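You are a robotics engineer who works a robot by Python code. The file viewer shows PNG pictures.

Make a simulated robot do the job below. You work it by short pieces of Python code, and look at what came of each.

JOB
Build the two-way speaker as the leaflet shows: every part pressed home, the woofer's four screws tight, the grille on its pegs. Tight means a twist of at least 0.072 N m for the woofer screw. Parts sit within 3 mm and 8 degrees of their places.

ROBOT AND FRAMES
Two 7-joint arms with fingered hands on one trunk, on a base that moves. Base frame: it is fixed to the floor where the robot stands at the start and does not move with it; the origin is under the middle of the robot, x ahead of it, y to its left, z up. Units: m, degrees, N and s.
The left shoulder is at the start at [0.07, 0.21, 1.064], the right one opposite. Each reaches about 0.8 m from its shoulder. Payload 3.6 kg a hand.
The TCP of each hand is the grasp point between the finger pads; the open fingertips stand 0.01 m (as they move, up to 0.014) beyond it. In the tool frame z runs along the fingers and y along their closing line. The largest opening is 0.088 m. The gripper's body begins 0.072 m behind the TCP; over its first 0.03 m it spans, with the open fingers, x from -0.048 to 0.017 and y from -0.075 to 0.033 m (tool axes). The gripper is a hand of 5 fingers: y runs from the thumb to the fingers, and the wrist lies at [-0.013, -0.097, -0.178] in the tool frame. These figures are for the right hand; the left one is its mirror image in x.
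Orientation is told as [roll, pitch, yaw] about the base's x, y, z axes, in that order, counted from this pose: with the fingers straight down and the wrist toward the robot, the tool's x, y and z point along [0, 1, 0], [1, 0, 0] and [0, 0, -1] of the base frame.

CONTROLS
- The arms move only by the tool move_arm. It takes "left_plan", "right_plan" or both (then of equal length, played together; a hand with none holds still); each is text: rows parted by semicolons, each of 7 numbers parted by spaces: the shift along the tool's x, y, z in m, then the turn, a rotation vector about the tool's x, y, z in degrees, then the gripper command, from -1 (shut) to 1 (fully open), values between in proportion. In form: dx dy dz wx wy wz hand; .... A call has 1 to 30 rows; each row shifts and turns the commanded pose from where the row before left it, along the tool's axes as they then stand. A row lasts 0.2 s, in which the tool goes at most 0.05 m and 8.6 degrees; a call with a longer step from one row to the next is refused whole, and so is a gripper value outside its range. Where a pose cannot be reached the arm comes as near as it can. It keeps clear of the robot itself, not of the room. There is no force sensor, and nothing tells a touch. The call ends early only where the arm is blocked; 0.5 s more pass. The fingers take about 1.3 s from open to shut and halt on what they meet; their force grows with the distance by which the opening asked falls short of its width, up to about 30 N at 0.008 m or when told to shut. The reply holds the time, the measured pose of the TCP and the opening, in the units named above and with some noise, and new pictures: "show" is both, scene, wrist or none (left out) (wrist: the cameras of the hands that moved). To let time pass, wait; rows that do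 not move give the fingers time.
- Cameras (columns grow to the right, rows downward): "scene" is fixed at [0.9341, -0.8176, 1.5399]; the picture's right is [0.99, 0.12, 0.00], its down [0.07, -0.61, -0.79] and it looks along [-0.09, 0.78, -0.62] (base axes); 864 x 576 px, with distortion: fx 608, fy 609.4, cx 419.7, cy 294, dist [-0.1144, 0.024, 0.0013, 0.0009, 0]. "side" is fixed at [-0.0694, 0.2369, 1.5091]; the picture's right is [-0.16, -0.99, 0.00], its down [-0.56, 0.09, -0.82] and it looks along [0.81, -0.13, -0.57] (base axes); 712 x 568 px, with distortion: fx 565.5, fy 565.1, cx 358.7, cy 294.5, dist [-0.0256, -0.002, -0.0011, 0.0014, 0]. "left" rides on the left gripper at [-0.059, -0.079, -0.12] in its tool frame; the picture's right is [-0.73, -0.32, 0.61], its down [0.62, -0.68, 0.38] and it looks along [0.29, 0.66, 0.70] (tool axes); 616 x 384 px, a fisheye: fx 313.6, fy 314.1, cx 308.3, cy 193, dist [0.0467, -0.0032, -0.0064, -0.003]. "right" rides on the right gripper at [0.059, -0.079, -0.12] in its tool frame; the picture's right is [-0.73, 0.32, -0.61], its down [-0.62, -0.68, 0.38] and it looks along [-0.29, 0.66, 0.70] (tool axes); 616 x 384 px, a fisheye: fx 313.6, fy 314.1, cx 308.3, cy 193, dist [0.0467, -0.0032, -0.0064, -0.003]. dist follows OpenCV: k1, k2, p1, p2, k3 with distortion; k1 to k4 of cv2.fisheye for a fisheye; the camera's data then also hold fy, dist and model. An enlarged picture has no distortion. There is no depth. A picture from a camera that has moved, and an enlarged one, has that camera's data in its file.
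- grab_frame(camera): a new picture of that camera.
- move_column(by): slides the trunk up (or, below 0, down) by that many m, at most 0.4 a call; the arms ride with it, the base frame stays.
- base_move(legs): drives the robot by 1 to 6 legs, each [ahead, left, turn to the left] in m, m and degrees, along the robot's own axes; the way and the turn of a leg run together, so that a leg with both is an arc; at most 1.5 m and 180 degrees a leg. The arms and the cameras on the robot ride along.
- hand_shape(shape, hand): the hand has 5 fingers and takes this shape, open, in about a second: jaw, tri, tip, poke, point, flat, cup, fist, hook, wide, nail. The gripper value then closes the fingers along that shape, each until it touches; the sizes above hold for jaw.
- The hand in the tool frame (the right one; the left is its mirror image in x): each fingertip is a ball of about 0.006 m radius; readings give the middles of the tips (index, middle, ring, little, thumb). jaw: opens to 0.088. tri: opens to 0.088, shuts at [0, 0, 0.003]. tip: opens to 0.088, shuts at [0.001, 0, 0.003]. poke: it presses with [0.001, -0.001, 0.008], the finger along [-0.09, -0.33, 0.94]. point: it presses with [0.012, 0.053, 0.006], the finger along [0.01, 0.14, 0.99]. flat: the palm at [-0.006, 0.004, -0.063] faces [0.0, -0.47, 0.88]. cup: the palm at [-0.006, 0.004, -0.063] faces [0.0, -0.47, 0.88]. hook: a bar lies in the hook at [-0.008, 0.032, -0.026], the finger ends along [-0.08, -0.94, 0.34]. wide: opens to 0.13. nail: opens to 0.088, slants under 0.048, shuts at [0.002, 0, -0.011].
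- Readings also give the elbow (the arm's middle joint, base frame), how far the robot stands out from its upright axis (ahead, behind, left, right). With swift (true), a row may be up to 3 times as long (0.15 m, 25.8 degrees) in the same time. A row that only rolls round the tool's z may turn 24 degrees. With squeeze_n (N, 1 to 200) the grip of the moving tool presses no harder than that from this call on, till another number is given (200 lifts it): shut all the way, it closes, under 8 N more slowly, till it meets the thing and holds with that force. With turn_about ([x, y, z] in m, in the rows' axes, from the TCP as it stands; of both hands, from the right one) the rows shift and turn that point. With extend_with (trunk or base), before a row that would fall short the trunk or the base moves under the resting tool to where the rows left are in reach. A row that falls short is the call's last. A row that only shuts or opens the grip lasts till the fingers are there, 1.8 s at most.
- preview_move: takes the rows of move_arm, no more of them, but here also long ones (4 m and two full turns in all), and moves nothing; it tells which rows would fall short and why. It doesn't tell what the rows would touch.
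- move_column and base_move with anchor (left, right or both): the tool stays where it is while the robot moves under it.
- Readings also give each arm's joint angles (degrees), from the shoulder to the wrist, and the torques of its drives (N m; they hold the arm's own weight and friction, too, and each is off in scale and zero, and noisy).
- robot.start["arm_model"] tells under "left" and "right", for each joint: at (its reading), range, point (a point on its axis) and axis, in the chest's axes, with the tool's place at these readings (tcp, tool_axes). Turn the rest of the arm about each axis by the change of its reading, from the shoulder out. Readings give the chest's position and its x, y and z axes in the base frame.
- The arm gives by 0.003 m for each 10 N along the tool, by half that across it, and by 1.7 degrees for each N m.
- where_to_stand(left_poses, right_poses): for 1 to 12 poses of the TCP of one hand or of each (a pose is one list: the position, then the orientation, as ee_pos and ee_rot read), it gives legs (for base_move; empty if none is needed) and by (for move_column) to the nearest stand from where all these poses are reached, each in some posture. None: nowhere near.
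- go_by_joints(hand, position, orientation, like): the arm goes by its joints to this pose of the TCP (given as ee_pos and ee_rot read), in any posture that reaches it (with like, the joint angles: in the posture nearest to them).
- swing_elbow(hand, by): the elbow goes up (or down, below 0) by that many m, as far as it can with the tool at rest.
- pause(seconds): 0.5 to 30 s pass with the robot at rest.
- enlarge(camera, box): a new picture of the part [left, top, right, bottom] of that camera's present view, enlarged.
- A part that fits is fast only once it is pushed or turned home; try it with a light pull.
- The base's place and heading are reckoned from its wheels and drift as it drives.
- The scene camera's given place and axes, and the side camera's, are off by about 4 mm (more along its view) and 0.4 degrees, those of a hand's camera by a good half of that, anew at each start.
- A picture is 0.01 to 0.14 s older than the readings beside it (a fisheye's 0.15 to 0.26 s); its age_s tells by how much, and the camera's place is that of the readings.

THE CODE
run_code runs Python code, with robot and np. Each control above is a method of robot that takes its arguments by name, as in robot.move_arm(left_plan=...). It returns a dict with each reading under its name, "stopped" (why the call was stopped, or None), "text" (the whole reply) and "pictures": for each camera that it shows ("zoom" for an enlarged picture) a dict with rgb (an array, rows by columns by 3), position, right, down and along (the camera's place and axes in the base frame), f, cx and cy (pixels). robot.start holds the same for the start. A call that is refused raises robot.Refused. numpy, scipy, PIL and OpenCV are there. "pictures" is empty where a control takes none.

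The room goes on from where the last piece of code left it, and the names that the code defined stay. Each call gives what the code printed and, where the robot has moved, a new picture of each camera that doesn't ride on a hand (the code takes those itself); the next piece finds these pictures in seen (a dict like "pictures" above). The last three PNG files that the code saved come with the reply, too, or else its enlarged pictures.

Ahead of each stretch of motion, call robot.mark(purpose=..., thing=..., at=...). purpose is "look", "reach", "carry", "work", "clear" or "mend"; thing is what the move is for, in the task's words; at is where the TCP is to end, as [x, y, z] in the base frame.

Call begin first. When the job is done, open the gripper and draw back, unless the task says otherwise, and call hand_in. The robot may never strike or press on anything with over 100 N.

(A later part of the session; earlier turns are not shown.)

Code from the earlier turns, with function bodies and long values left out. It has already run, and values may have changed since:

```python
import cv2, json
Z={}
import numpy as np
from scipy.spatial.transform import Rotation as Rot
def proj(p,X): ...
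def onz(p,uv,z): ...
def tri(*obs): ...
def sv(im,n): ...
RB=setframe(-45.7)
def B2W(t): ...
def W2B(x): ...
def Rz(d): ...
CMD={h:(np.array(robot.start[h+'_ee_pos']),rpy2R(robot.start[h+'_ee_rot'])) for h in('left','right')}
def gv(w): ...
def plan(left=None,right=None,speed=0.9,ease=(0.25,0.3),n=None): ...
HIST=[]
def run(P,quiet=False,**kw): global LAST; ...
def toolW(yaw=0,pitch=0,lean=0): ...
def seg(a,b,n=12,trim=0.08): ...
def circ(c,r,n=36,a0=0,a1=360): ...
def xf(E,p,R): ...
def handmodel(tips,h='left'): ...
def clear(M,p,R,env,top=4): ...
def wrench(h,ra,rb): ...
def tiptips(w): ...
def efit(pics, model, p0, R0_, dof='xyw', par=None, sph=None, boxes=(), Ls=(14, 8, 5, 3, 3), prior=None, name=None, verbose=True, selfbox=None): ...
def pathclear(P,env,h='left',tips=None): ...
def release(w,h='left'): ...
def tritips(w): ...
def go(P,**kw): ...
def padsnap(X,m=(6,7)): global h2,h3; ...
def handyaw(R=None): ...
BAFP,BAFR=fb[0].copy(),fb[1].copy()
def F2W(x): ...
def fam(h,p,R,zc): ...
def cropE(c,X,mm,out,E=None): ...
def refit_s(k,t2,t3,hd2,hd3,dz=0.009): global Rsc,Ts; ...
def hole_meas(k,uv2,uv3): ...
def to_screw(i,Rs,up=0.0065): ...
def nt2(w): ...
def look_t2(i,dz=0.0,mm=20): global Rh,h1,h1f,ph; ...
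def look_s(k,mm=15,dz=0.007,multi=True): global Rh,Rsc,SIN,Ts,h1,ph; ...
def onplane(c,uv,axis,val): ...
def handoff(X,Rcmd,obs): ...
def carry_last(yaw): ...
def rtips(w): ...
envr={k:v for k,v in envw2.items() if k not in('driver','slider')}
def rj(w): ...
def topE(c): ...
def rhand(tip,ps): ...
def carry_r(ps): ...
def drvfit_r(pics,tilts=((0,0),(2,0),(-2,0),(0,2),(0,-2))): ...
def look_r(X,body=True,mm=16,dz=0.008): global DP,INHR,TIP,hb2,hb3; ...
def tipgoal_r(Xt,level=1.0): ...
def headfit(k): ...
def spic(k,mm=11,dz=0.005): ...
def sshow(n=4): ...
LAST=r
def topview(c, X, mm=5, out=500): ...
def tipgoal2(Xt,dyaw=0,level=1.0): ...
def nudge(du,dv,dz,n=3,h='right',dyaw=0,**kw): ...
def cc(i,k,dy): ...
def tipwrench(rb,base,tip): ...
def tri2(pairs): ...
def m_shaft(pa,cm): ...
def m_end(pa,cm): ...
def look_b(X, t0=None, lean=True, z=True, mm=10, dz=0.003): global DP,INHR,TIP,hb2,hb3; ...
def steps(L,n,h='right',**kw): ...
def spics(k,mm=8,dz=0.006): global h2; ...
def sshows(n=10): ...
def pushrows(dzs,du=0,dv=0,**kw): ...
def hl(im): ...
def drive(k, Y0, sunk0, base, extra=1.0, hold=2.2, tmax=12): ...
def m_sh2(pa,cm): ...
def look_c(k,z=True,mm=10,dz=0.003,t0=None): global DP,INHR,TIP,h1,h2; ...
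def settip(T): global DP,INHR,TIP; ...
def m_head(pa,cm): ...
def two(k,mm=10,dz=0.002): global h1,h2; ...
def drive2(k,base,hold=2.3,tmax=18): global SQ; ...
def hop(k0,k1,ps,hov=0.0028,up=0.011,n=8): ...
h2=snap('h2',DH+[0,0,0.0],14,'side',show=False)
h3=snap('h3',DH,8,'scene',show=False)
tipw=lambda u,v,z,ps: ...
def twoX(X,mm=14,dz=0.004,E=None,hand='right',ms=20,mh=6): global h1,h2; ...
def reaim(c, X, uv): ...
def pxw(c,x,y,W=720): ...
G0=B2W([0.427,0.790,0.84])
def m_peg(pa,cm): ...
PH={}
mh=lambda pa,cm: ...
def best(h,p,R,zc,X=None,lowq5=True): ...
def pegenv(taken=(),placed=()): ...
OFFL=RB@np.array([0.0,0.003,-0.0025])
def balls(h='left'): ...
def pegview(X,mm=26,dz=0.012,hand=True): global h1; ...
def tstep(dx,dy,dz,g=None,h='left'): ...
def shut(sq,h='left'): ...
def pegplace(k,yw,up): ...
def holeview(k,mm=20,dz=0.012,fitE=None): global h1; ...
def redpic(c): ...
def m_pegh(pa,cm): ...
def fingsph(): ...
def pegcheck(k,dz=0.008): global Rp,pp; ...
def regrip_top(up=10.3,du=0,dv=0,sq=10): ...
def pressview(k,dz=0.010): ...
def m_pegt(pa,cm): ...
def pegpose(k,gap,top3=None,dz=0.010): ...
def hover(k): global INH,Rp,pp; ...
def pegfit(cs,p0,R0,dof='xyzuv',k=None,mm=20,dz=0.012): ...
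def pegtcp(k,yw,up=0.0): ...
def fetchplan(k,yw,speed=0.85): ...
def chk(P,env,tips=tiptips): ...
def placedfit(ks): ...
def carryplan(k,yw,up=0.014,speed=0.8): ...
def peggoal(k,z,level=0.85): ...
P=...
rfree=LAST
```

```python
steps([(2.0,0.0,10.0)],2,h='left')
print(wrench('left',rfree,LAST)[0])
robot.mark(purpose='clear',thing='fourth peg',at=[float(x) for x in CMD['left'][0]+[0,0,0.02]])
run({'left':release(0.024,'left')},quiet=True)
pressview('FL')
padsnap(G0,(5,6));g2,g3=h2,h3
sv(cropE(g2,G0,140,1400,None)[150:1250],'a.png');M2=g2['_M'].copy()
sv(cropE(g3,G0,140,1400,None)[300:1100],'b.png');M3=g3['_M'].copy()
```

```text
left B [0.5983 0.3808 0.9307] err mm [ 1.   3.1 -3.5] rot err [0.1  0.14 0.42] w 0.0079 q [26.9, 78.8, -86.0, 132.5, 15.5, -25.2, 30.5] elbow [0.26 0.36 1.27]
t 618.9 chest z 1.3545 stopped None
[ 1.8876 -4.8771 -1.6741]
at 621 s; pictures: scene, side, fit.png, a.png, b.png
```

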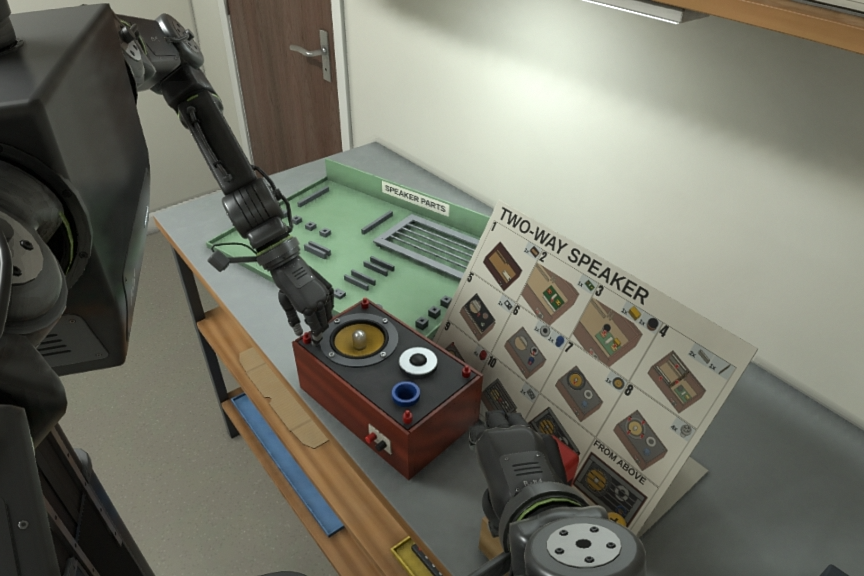

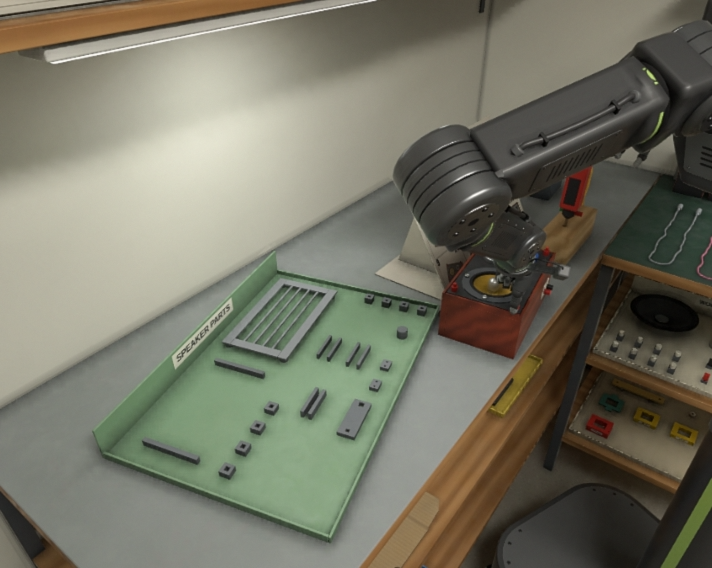

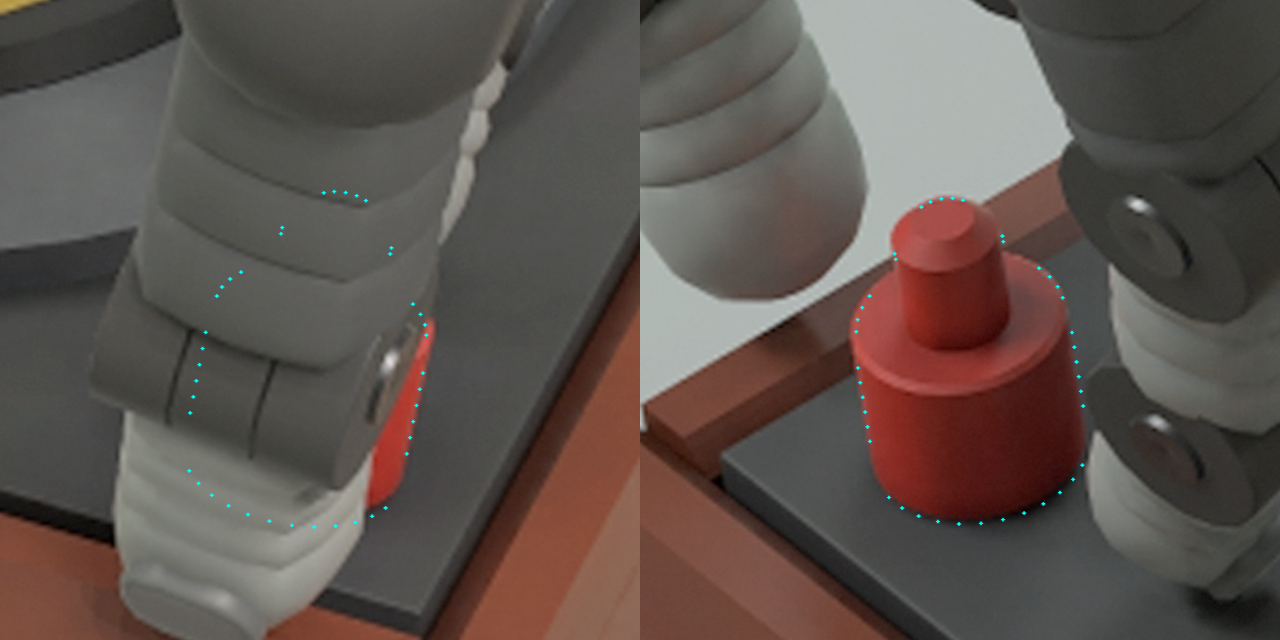

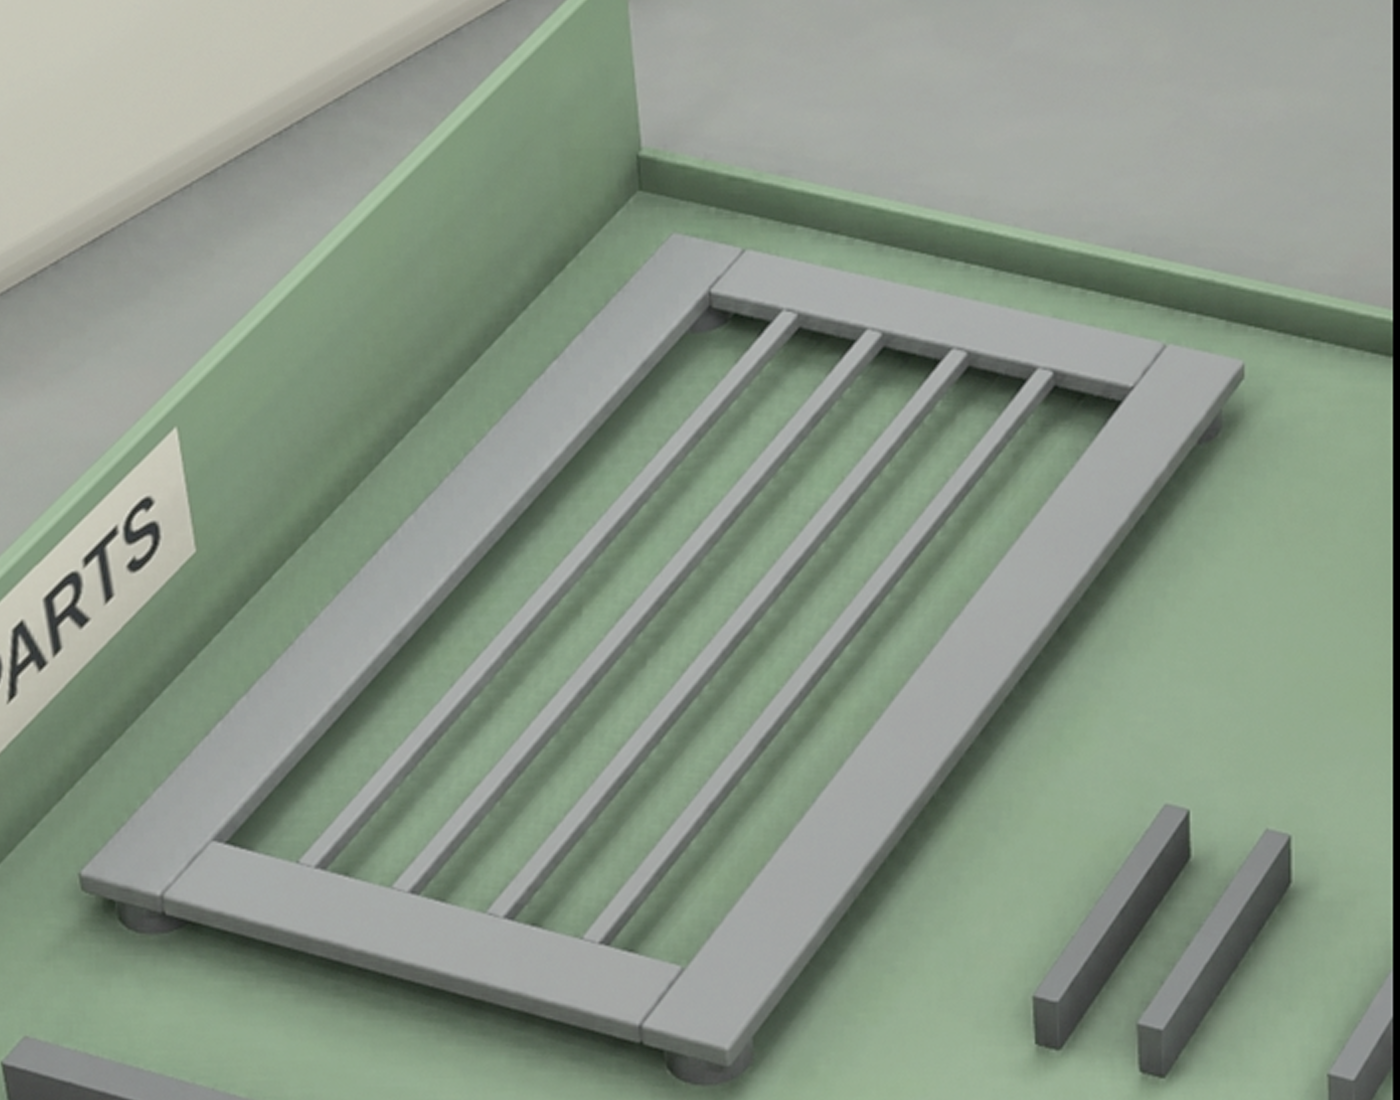

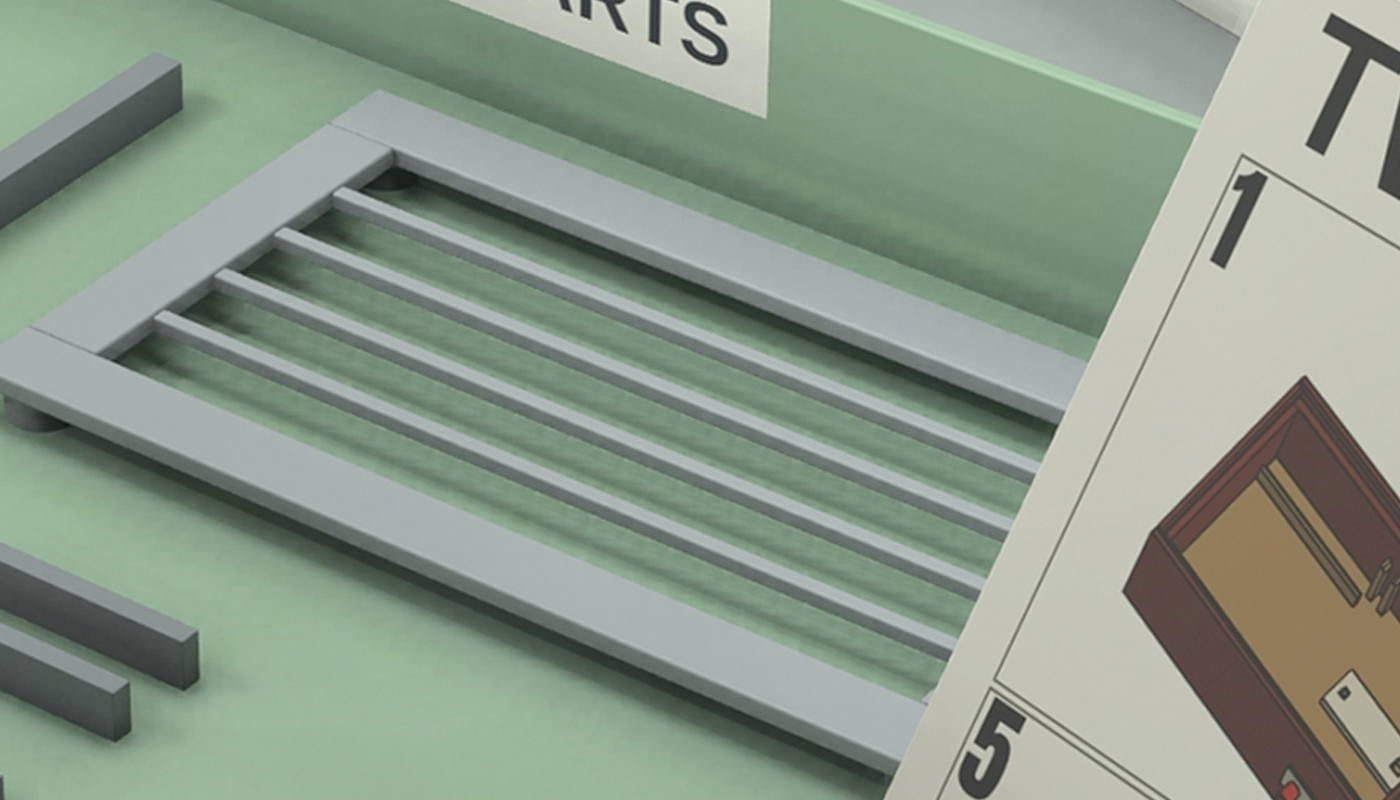

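```python
q2=lambda x,y:((x-M2[0,2])/M2[0,0],(y+150-M2[1,2])/M2[1,1]);q3=lambda x,y:((x-M3[0,2])/M3[0,0],(y+300-M3[1,2])/M3[1,1])
A,e=tri((g2,q2(80,875)),(g3,q3(380,89)));print(W2B(A),e)
Bi,e=tri((g2,q2(213,841)),(g3,q3(393,150)));print(W2B(Bi),e)
Ci,e=tri((g2,q2(682,966)),(g3,q3(100,355)));print(W2B(Ci),e)
zt=(A[2]+Bi[2]+Ci[2])/3
cs=[onz(g2,q2(*p),zt) for p in((80,875),(727,1048),(1244,362),(674,233))];cen=np.mean(cs,0)
ex=(cs[2]+cs[3]-cs[0]-cs[1])/2;yaw=np.degrees(np.arctan2(W2B(ex)[1],W2B(ex)[0]));RG=RB@Rz(yaw);print(W2B(cen),yaw)
for nm,p in dict(c0=(80,875),c1=(727,1048),c2=(1244,362),c3=(674,233),i0=(213,841),i1=(682,966),i2=(1135,387),i3=(710,291),b0=(300,860),b0b=(316,865),b1=(393,886),b2=(488,912),b3=(583,937),b3b=(598,942)).items(): print(nm,np.round((onz(g2,q2(*p),zt)-cen)@RG*1000,1),end=' ')
def m_gr(pa,cm):
    a,b,w,t,yb,wb,zb=pa if len(pa) else GRP
    E=[]
    for s in(-1,1):
        E+=[seg((-a,s*b,0),(a,s*b,0),24),seg((s*a,-b,0),(s*a,b,0),16),seg((-a+w,s*(b-w),0),(a-w,s*(b-w),0),20)]
        if s*cm[1]>b: E.append(seg((-a,s*b,-t),(a,s*b,-t),20))
        if s*cm[0]>a: E.append(seg((s*a,-b+0.025,-t),(s*a,b-0.025,-t),12))
        if s*cm[1]<b-w: E.append(seg((-a+w+0.02,s*(b-w),-t),(a-w-0.02,s*(b-w),-t),12))
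    for k in(-1.5,-0.5,0.5,1.5):
        for s in(-1,1): E.append(seg((-a+w+0.01,k*yb+s*wb,zb),(a-w-0.01,k*yb+s*wb,zb),10))
    return np.vstack(E)
```

```text
[0.2863 0.8169 0.8361] [0.0004 0.0004]
[0.3079 0.804  0.8361] [0.0001 0.0001]
[0.334  0.7089 0.8357] [0. 0.]
[0.4178 0.7824 0.836 ] 15.180483254759
c0 [-118.2   67.3    0. ] c1 [-117.7  -67.3    0. ] c2 [117.6 -67.7   0. ] c3 [118.3  67.7   0. ] i0 [-100.4   49.6    0. ] i1 [-100.5  -49.2    0. ] i2 [100.7 -50.1   0. ] i3 [100.7  49.7   0. ] b0 [-99.4  31.5   0. ] b0b [-99.6  28.    0. ] b1 [-99.7  11.5   0. ] b2 [-99.9  -8.7   0. ] b3 [-99.8 -28.5   0. ] b3b [-100.1  -31.7    0. ]
at 621 s; pictures: none, as the robot has not moved
```

```python
GRP=[0.118,0.068,0.018,0.004,0.020,0.0017,0.0]
lf=[envr['leaflet']]
f_=efit([g2,g3],m_gr,cen,RG,'xyzw',par=GRP,boxes=lf,Ls=(5,4,3,3));GP,GR=f_[0],f_[1];GRP=list(f_[2]);print(np.round(np.array(GRP)*1000,2))
Ef=lambda c:xf(m_gr([],(c['position']-GP)@GR),GP,GR)
sv(np.hstack([cropE(c,GP,140,960,Ef(c))[100:860] for c in(g2,g3)]),'fit.png')
X=GP+GR@[-0.108,-0.058,-0.008];padsnap(X,(22,28))
E=np.vstack([xf(circ((-0.108,-0.058,-0.0125),0.008,24),GP,GR)[:,:3],xf(circ((-0.108,-0.058,0),0.001,6),GP,GR)[:,:3]])
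sv(np.hstack([cropE(c,X,22,800,E) for c in(h2,h3)]),'a.png')
X=GP+GR@[-0.1,0.0,0];padsnap(X,(22,28));sv(np.hstack([cropE(c,X,22,800,None) for c in(h2,h3)]),'b.png')
```

```text
B [0.4176 0.7823 0.8363] rot [ 0.   0.  15.2] par [ 0.1181  0.0678  0.0176  0.004   0.02    0.0019 -0.0004] n [244, 205] med|r| 0.13 in 1.00 sd [0.12 0.07 0.07 0.53 0.11 0.06 0.08 0.09 0.04 0.04 0.06]
[118.13  67.82  17.65   4.01  20.     1.88  -0.38]
at 621 s; pictures: fit.png, a.png, b.png
```

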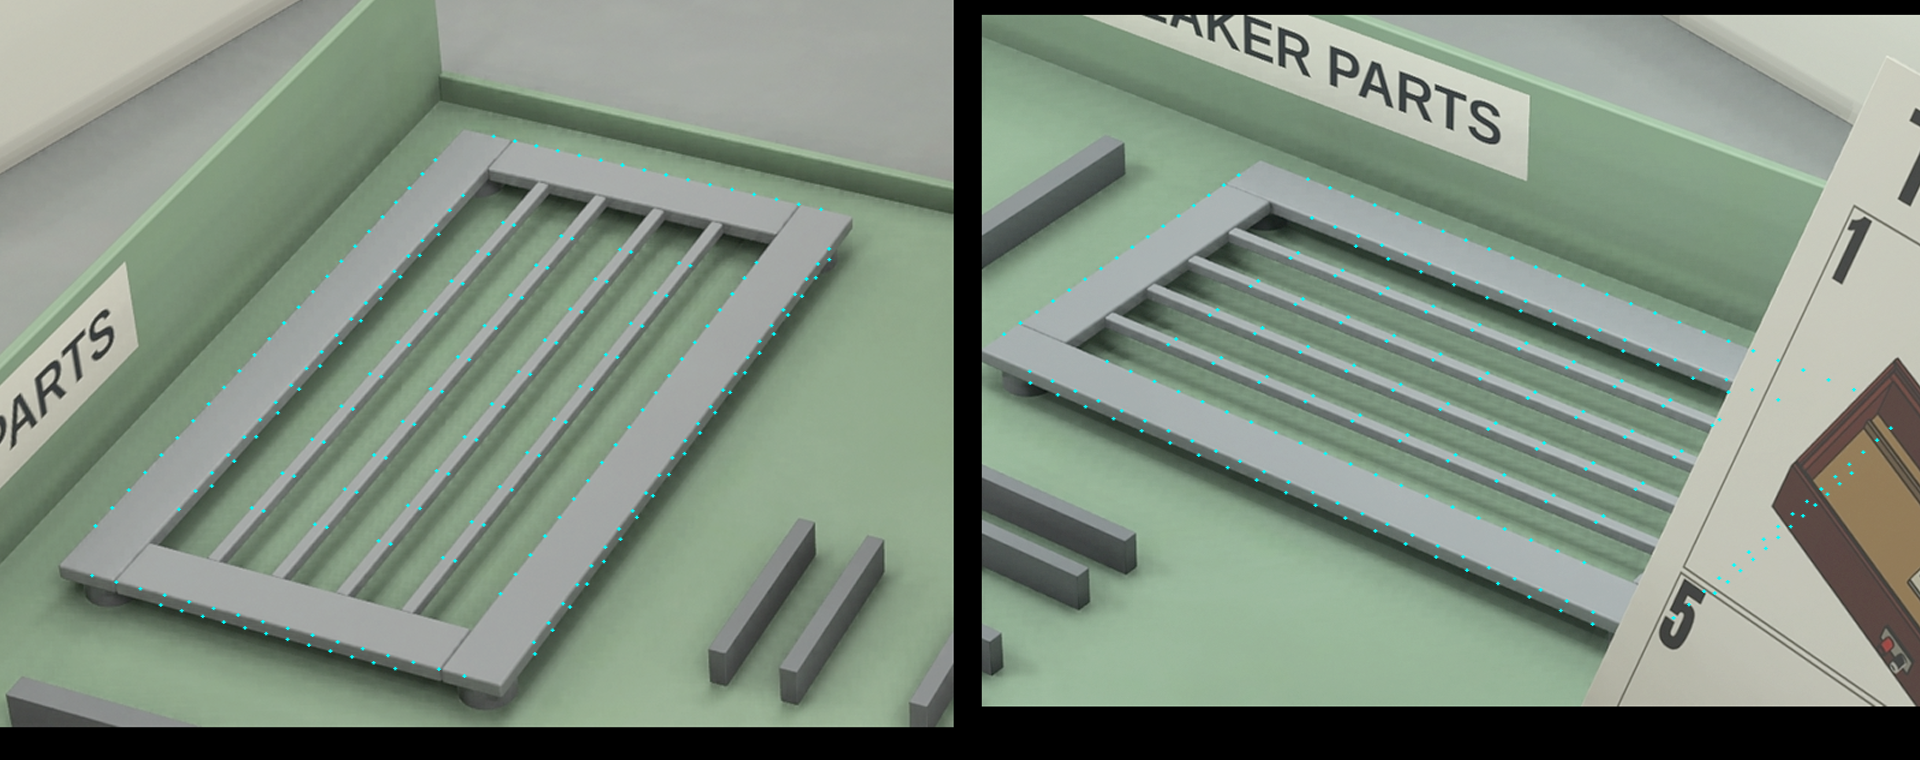

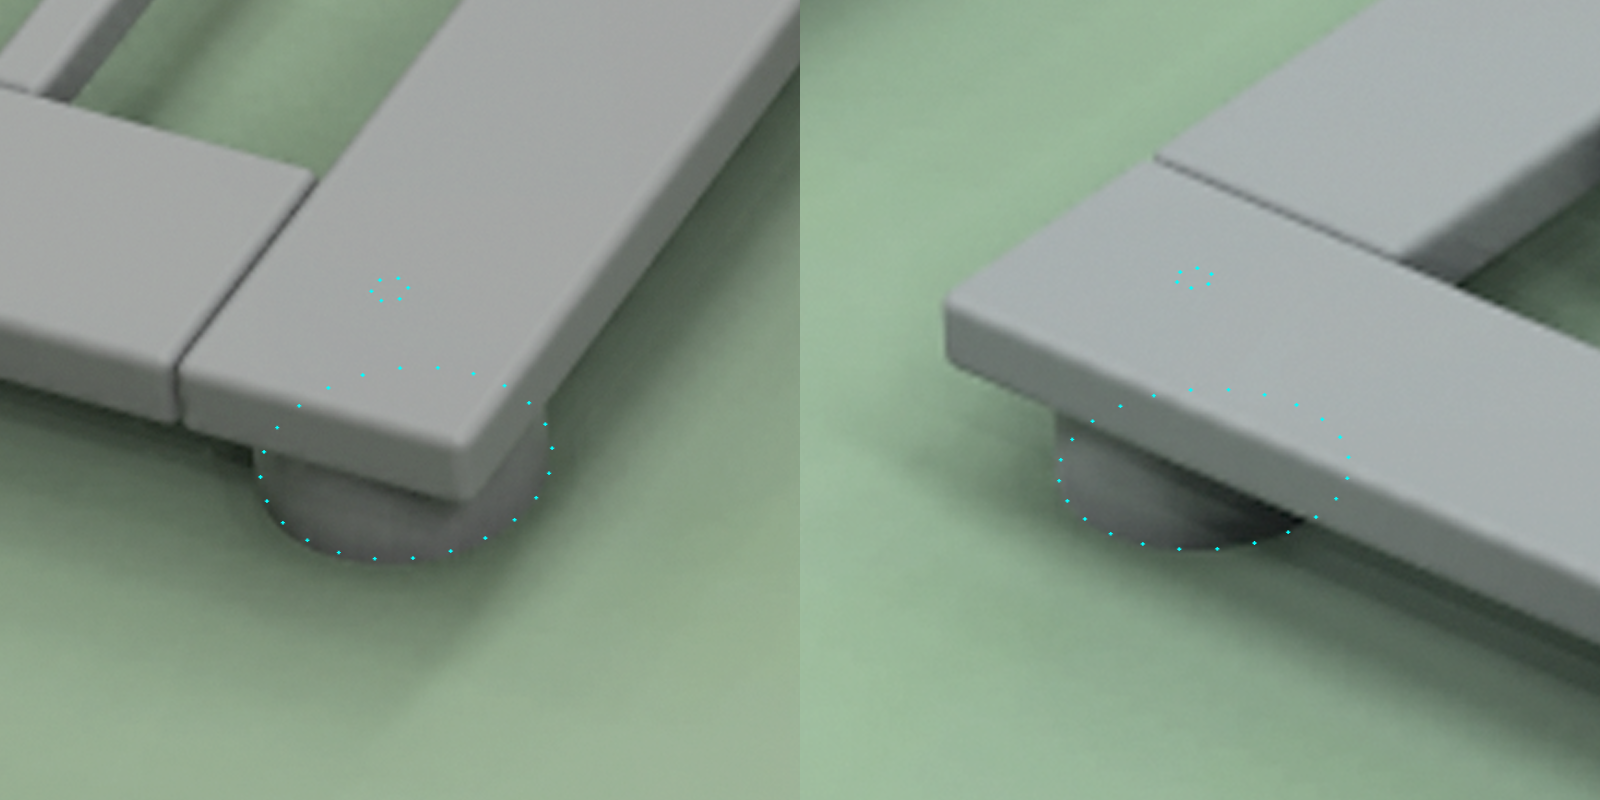

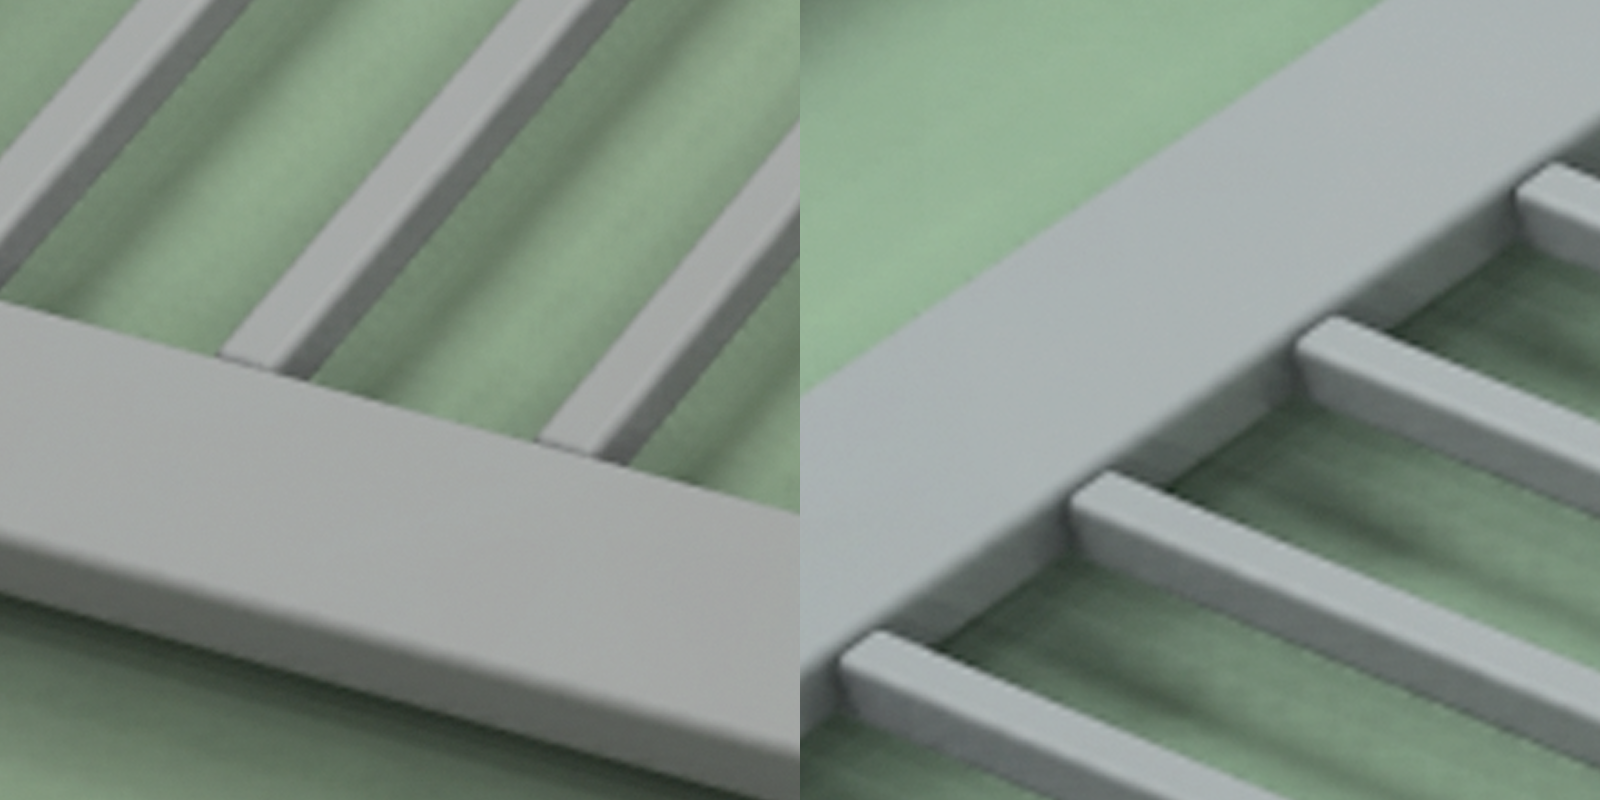

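```python
GHOME=F2W([0,0,0.0227])
print(W2B(GHOME),handyaw(toolW(15.2)),np.round(np.degrees(np.arctan2((RB.T@BAFR)[1,0],(RB.T@BAFR)[0,0])),2))
def top2(p,R,zc,X=None,dv=0):
    res=fam('left',p+RB@[0,dv,0],R,zc);out=[]
    for sel in(lambda r:r[2][2]>zc-0.16 and r[1][0]>15,lambda r:r[1][0]<=15):
        rr=sorted([r for r in res if sel(r)],key=lambda x:-x[0])
        if rr: m,q,el=rr[0];out.append((int(m),np.round(q).astype(int).tolist(),np.round(el,2).tolist()))
    return out
for zc in(1.31,1.33):
    for ln in(0,-10): print('pick',zc,ln,top2(GP+[0,0,0.001],toolW(15.2,0,ln),zc))
for zc in(1.36,1.40):
    for ln in(0,-10,-20):
        for up in(0.0,0.03): print('place',zc,ln,up,top2(GHOME+[0,0,0.001+up],toolW(7.25,0,ln),zc))
for dv in(0.08,0.14): print('base back',dv,top2(GHOME+[0,0,0.015],toolW(7.25,0,0),1.40,dv=dv))
```

```text
[0.6979 0.4523 0.9422] 15.200000000000003 7.25
pick 1.31 0 [(46, [48, 51, -77, 49, 44, -33, 63], [0.38, 0.44, 1.17])]
pick 1.31 -10 [(45, [36, 51, -54, 48, 50, -28, 49], [0.37, 0.42, 1.15])]
pick 1.33 0 [(39, [44, 47, -68, 42, 43, -31, 57], [0.39, 0.44, 1.17])]
pick 1.33 -10 [(38, [41, 49, -67, 41, 58, -22, 49], [0.38, 0.43, 1.17])]
place 1.36 0 0.0 [(7, [-22, -16, -13, 123, -39, -72, 33], [0.57, 0.1, 1.08])]
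place 1.36 0 0.03 [(2, [-21, -20, -13, 128, -41, -75, 27], [0.59, 0.09, 1.08])]
place 1.36 -10 0.0 [(11, [-24, -8, -12, 127, -27, -69, 40], [0.52, 0.1, 1.07])]
place 1.36 -10 0.03 [(8, [-23, -13, -11, 131, -28, -73, 33], [0.55, 0.09, 1.08])]
place 1.36 -20 0.0 [(0, [83, 30, -147, 128, 6, -81, 171], [0.5, 0.51, 1.3]), (16, [-26, -1, -11, 128, -17, -62, 47], [0.48, 0.1, 1.07])]
place 1.36 -20 0.03 [(10, [-26, -6, -9, 133, -16, -67, 40], [0.51, 0.09, 1.07])]
place 1.4 0 0.0 [(10, [-22, -13, -13, 116, -39, -67, 39], [0.55, 0.1, 1.11])]
place 1.4 0 0.03 [(6, [-20, -10, -16, 122, -38, -75, 39], [0.54, 0.11, 1.11])]
place 1.4 -10 0.0 [(0, [78, 25, -143, 119, 16, -81, 163], [0.52, 0.5, 1.32]), (17, [-24, -4, -13, 119, -27, -63, 46], [0.51, 0.11, 1.11])]
place 1.4 -10 0.03 [(14, [-24, -9, -12, 125, -28, -67, 40], [0.53, 0.1, 1.11])]
place 1.4 -20 0.0 [(2, [54, 45, -118, 120, -5, -78, 147], [0.41, 0.45, 1.25]), (23, [-26, 2, -12, 120, -18, -55, 53], [0.47, 0.11, 1.11])]
place 1.4 -20 0.03 [(0, [45, 50, -103, 126, -5, -81, 135], [0.38, 0.43, 1.24]), (17, [-27, -2, -10, 126, -17, -60, 46], [0.49, 0.1, 1.11])]
base back 0.08 [(8, [83, 28, -138, 109, -149, 73, -37], [0.51, 0.51, 1.35]), (10, [-7, -13, -5, 109, -32, -70, 32], [0.58, 0.17, 1.1])]
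base back 0.14 [(14, [82, 31, -132, 99, 32, -66, 131], [0.49, 0.51, 1.34]), (11, [3, -12, 1, 99, -29, -69, 29], [0.59, 0.22, 1.1])]
at 621 s; pictures: none, as the robot has not moved
```

```python
def prevlong(h,poses):
    p0,R0_=CMD[h];rows=[]
    for p,R in poses:
        d=R0_.T@(p-p0);w=np.degrees(Rot.from_matrix(R0_.T@R).as_rotvec());rows.append(' '.join('%.5f'%x for x in(*d,*w,0.5)));p0,R0_=p,R
    return robot.preview_move(**{h+'_plan':'; '.join(rows)})['text']
pc,Rc=CMD['left']
W_=lambda u,v,z,y:(B2W([u,v,z]),toolW(y))
poses=[(pc+[0,0,0.035],Rc),W_(0.53,0.52,0.965,-40),W_(0.45,0.70,0.92,5),W_(0.418,0.779,0.87,15.2),W_(0.418,0.779,0.84,15.2),W_(0.418,0.779,0.87,15.2),W_(0.46,0.62,0.95,13),W_(0.53,0.50,0.971,10),W_(0.62,0.455,0.971,8),W_(0.698,0.449,0.968,7.25),W_(0.698,0.449,0.945,7.25)]
print(prevlong('left',poses)[:1500])
for zc in(1.354,1.37,1.385): print(zc,'pick',top2(GP+[0,0,0.001],toolW(15.2),zc),'\n mid',top2(*W_(0.62,0.458,0.968,8),zc),'\n hover',top2(*W_(0.698,0.452,0.965,7.25),zc))
```

```text
left hand would fall short: row 10 (row 10: the arm would meet the robot's body; short by 0.031 m and 0.0 degrees; another posture of the arm reaches the last pose; with extend_with the robot looks for a place from which the rows are in reach)
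left fingertips at the last pose, as now bent (base frame): [[0.823, -0.17, 0.939], [0.805, -0.182, 0.984], [0.792, -0.176, 0.99], [0.784, -0.17, 0.995], [0.8, -0.199, 0.94]]
1.354 pick [(27, [58, 40, -119, 30, 75, -16, 66], [0.44, 0.47, 1.21])] 
 mid [(4, [-25, -12, -3, 136, -27, -77, 23], [0.54, 0.09, 1.07])] 
 hover [(2, [-22, -21, -12, 128, -41, -75, 27], [0.59, 0.09, 1.08])]
1.37 pick [] 
 mid [(8, [-26, -13, -1, 133, -27, -73, 23], [0.54, 0.08, 1.09])] 
 hover [(5, [-21, -15, -14, 125, -39, -75, 33], [0.56, 0.1, 1.08])]
1.385 pick [] 
 mid [(8, [-26, -7, -4, 131, -27, -72, 30], [0.51, 0.09, 1.1])] 
 hover [(6, [-22, -16, -13, 123, -40, -72, 33], [0.57, 0.09, 1.1])]
at 621 s; pictures: scene, side
```

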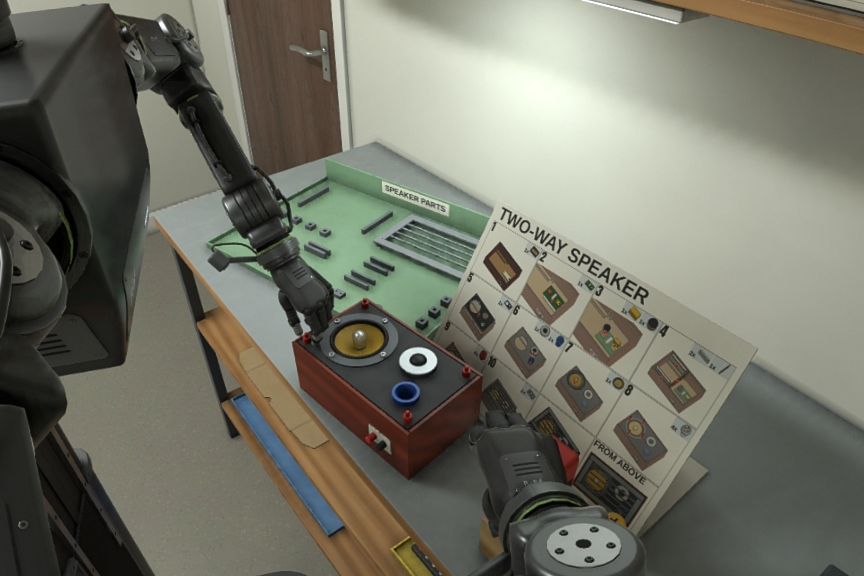

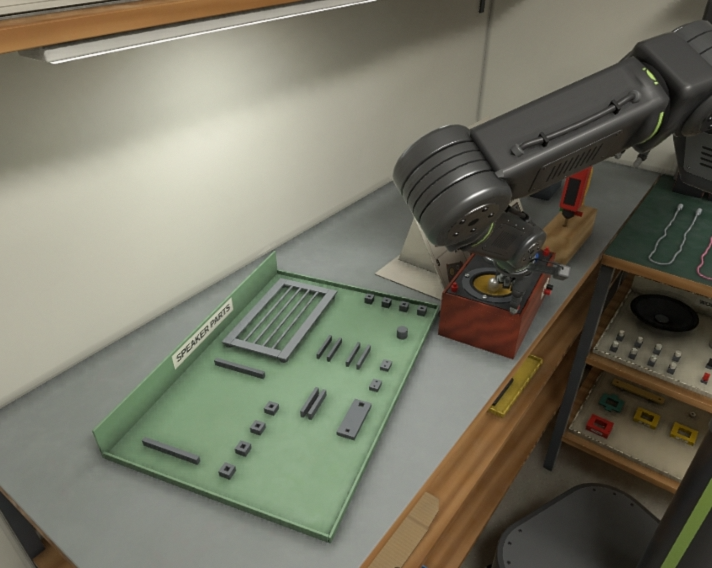

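```python
def top3(p,R,zc,du,dv):
    res=fam('left',p-RB@[du,dv,0],R,zc);rr=sorted([r for r in res if r[1][0]>10 and r[1][4]>-60],key=lambda x:-x[0])
    if rr: m,q,el=rr[0];return int(m),np.round(q).astype(int).tolist(),np.round(el+[du,dv,0],2).tolist()
for du,dv in((0,-0.14),(0,-0.18),(0,-0.22),(0.06,-0.18),(-0.06,-0.18),(0.1,-0.2)):
    print(du,dv,top3(*W_(0.698,0.452,0.966,7.25),1.354,du,dv),top3(*W_(0.698,0.452,0.944,7.25),1.354,du,dv))
print(LAST['robot x, y, heading'],LAST['stands out'])
for r in HIST:
    pass
print(sorted({tuple(np.round(r['robot x, y, heading'],2)) for r in HIST if 'robot x, y, heading' in r}))
a=robot.grab_frame(camera='right')['pictures']['right'];b=robot.grab_frame(camera='left')['pictures']['left']
ims=[]
for c in(a,b):
    im=c['rgb'].copy()
    for u in np.arange(0.3,1.21,0.1):
        for v in np.arange(-0.6,0.31,0.1):
            X=B2W([u,v,0]);d=X-c['position']
            if d@c['along']>-0.1:
                x,y=proj(c,X)
                if 0<x<616 and 0<y<384: cv2.circle(im,(int(x),int(y)),1,(255,0,0) if v<-0.25 else (0,255,255),-1)
    ims.append(cv2.resize(im,None,fx=1.5,fy=1.5))
sv(np.hstack(ims),'a.png')
```

```text
0 -0.14 (12, [91, 34, -133, 108, 38, -68, 130], [0.48, 0.37, 1.34]) (13, [87, 33, -133, 105, 35, -67, 130], [0.48, 0.37, 1.32])
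0 -0.18 (15, [90, 34, -132, 100, 40, -63, 123], [0.48, 0.33, 1.34]) (15, [87, 33, -131, 97, 38, -62, 124], [0.48, 0.33, 1.32])
0 -0.22 (19, [85, 36, -122, 91, 41, -62, 112], [0.47, 0.29, 1.31]) (20, [81, 35, -122, 88, 39, -60, 113], [0.48, 0.29, 1.3])
0.06 -0.18 (16, [86, 48, -126, 106, 33, -64, 117], [0.47, 0.31, 1.32]) (18, [83, 46, -126, 103, 31, -63, 118], [0.48, 0.31, 1.31])
-0.06 -0.18 (16, [89, 24, -129, 92, 46, -64, 123], [0.47, 0.33, 1.33]) (17, [86, 23, -129, 89, 44, -63, 123], [0.48, 0.33, 1.31])
0.1 -0.2 (20, [83, 55, -121, 104, 31, -60, 109], [0.47, 0.28, 1.32]) (22, [80, 53, -121, 101, 29, -59, 111], [0.48, 0.28, 1.3])
[0.52, -0.4457, 21.0] [0.442, 0.267, 0.571, 0.572]
[(np.float64(0.0), np.float64(0.0), np.float64(-0.2)), (np.float64(0.52), np.float64(-0.45), np.float64(21.0))]
at 621 s; pictures: a.png
```

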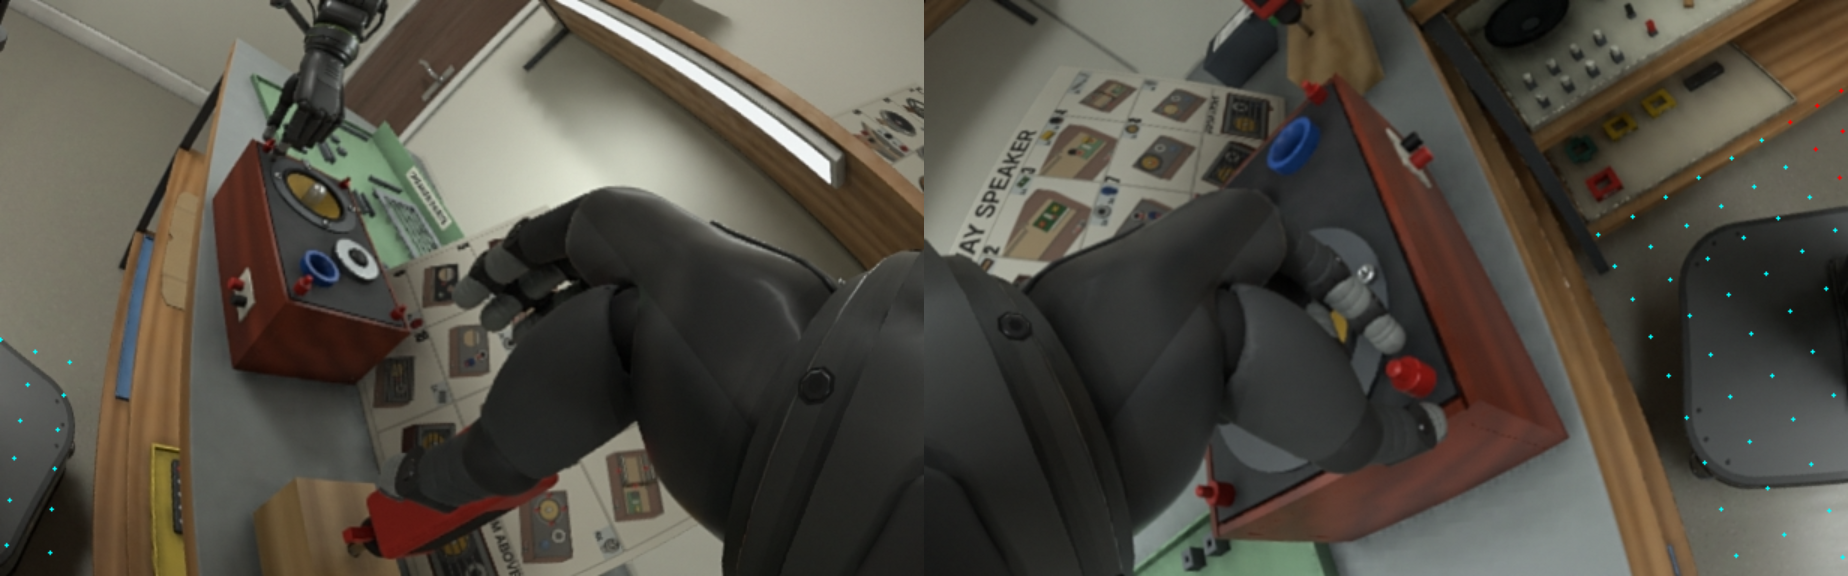

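```python
cand=[]
allp=[(k,v) for k,v in Z.items()]+[('start_'+k,v) for k,v in robot.start['pictures'].items()]
for i,r in enumerate(HIST):
    allp+=[('H%d_%s'%(i,k),v) for k,v in (r.get('pictures') or {}).items()]
pts=np.array([B2W([u,v,0]) for u in np.arange(0.4,1.01,0.1) for v in(-0.25,-0.35,-0.45)])
for k,c in allp:
    try:
        d=pts-c['position'];z=d@c['along'];uv=proj(c,pts);H,Wd=c['rgb'].shape[:2]
        ok=(z>0.1)&(uv[:,0]>0)&(uv[:,0]<Wd)&(uv[:,1]>0)&(uv[:,1]<H)
        if ok.sum()>3: cand.append((int(ok.sum()),k))
    except Exception as e: pass
cand.sort(reverse=True);print(len(allp),cand[:12])
D=dict(allp);ims=[]
for n,k in cand[:4]:
    c=D[k];im=c['rgb'].copy()
    for X,(x,y) in zip(pts,proj(c,pts)):
        if (X-c['position'])@c['along']>0.1 and abs(x)<2000 and abs(y)<2000: cv2.circle(im,(int(x),int(y)),2,(255,0,0),-1)
    ims.append(cv2.resize(im,(900,560)))
if ims:
    ims+=[ims[0]*0]*(4-len(ims));sv(np.vstack([np.hstack(ims[:2]),np.hstack(ims[2:])]),'a.png')
```

```text
276 [(13, 'b_full'), (11, 't_woofer_left'), (5, 'e3')]
at 621 s; pictures: a.png
```

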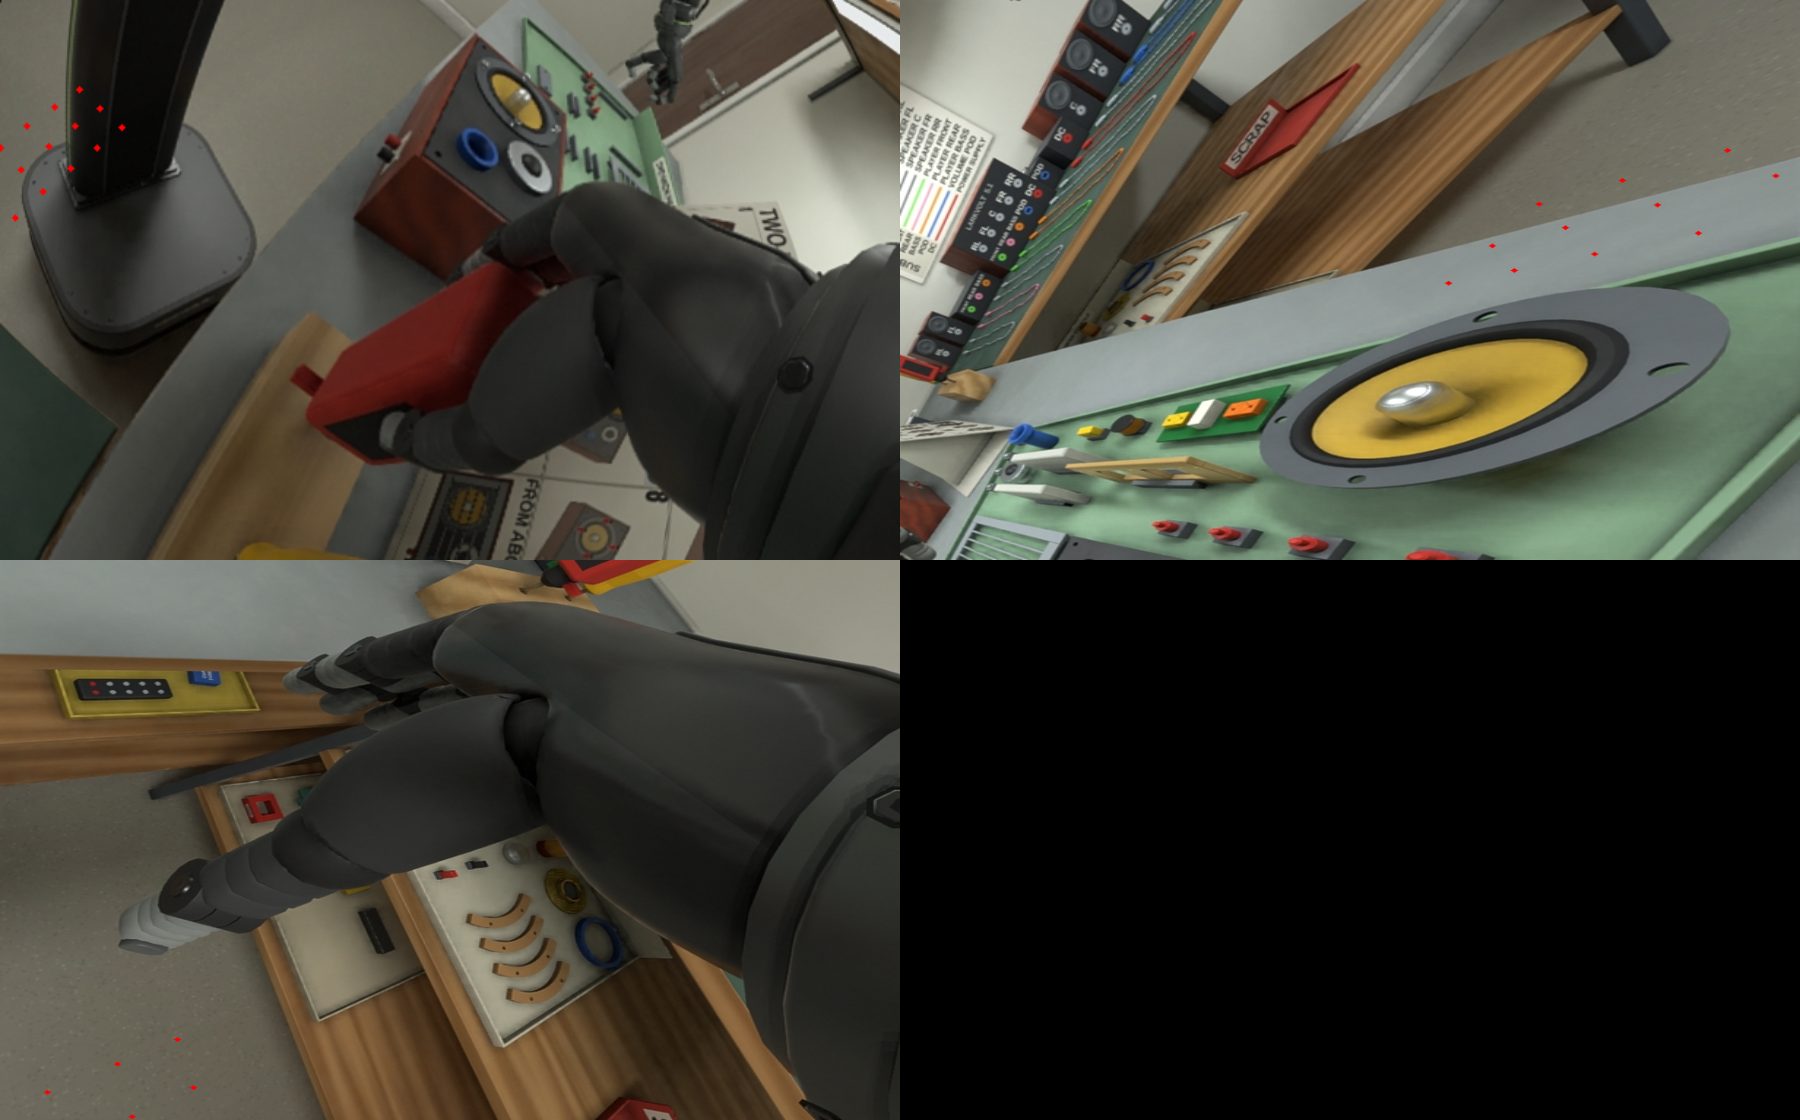

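```python
def grenv(P_,R_):
    b=lambda c,h:(P_+R_@np.array(c),R_,np.array(h));e={}
    for s in(-1,1):
        e['rail%d'%s]=b((0,s*0.059,-0.002),(0.118,0.009,0.002));e['end%d'%s]=b((s*0.109,0,-0.002),(0.009,0.05,0.002))
    for k in(-30,-10,10,30): e['bar%d'%k]=b((0,k*0.001,-0.0019),(0.1,0.0017,0.0015))
    return e
E4=pegenv(('p1','p2','p3','p4'),('BR','FR','BL'))
GY=15.2
def grtcp(up=0.0):
    R=toolW(GY);return GP+[0,0,0.0004+up]-R@np.array([0.0015,0,0])-OFFL,R
pc,Rc=CMD['left'];g=grtcp(0.030);G=gv(0.03)
w=[(pc+[0,0,0.026],Rc,G),(B2W([0.575,0.42,0.972]),toolW(-66),gv(0.035)),(B2W([0.50,0.58,0.955]),toolW(-22),gv(0.055)),(B2W([0.435,0.74,0.90]),toolW(10),gv(0.075)),(g[0],g[1],gv(0.082))]
P=plan(left=w,speed=0.85,ease=(0.3,0.35))
c,pv=chk(P,{**E4,**grenv(GP,GR)})
print(pathclear(P,{k:v for k,v in {**E4,**grenv(GP,GR)}.items() if k not in('baffle','leftrim','frontrim')},'left',tiptips))
for p,R,g_ in P['left'][:5]: print(np.round(W2B(p),3),round(handyaw(R)),round(g_,2),end=';')
print(clear(handmodel(tritips(0.069),'left'),grtcp()[0]+OFFL,toolW(GY),{**E4,**grenv(GP,GR)},6))
```

```text
n19 [46, 49, -73, 46, 43, -32, 62] err0.2 q6[-39,-25] dq11 q4max138 [0.38 0.44 1.21] every row is in reach ((7.9, 'index', 'baffle'), 0)
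((10.8, 'index', 'wooferin'), 0)
[0.597 0.378 0.94 ] -78 -0.43;[0.597 0.378 0.956] -78 -0.35;[0.59  0.391 0.968] -74 -0.27;[0.58  0.411 0.972] -68 -0.22;[0.567 0.435 0.972] -62 -0.16;[(0.9, 'middle', 'rail1'), (1.8, 'thumb', 'rail-1'), (2.3, 'thumb', 'bar-30'), (2.7, 'index', 'rail1'), (2.8, 'index', 'bar30'), (2.8, 'middle', 'bar30')]
at 621 s; pictures: scene, side
```

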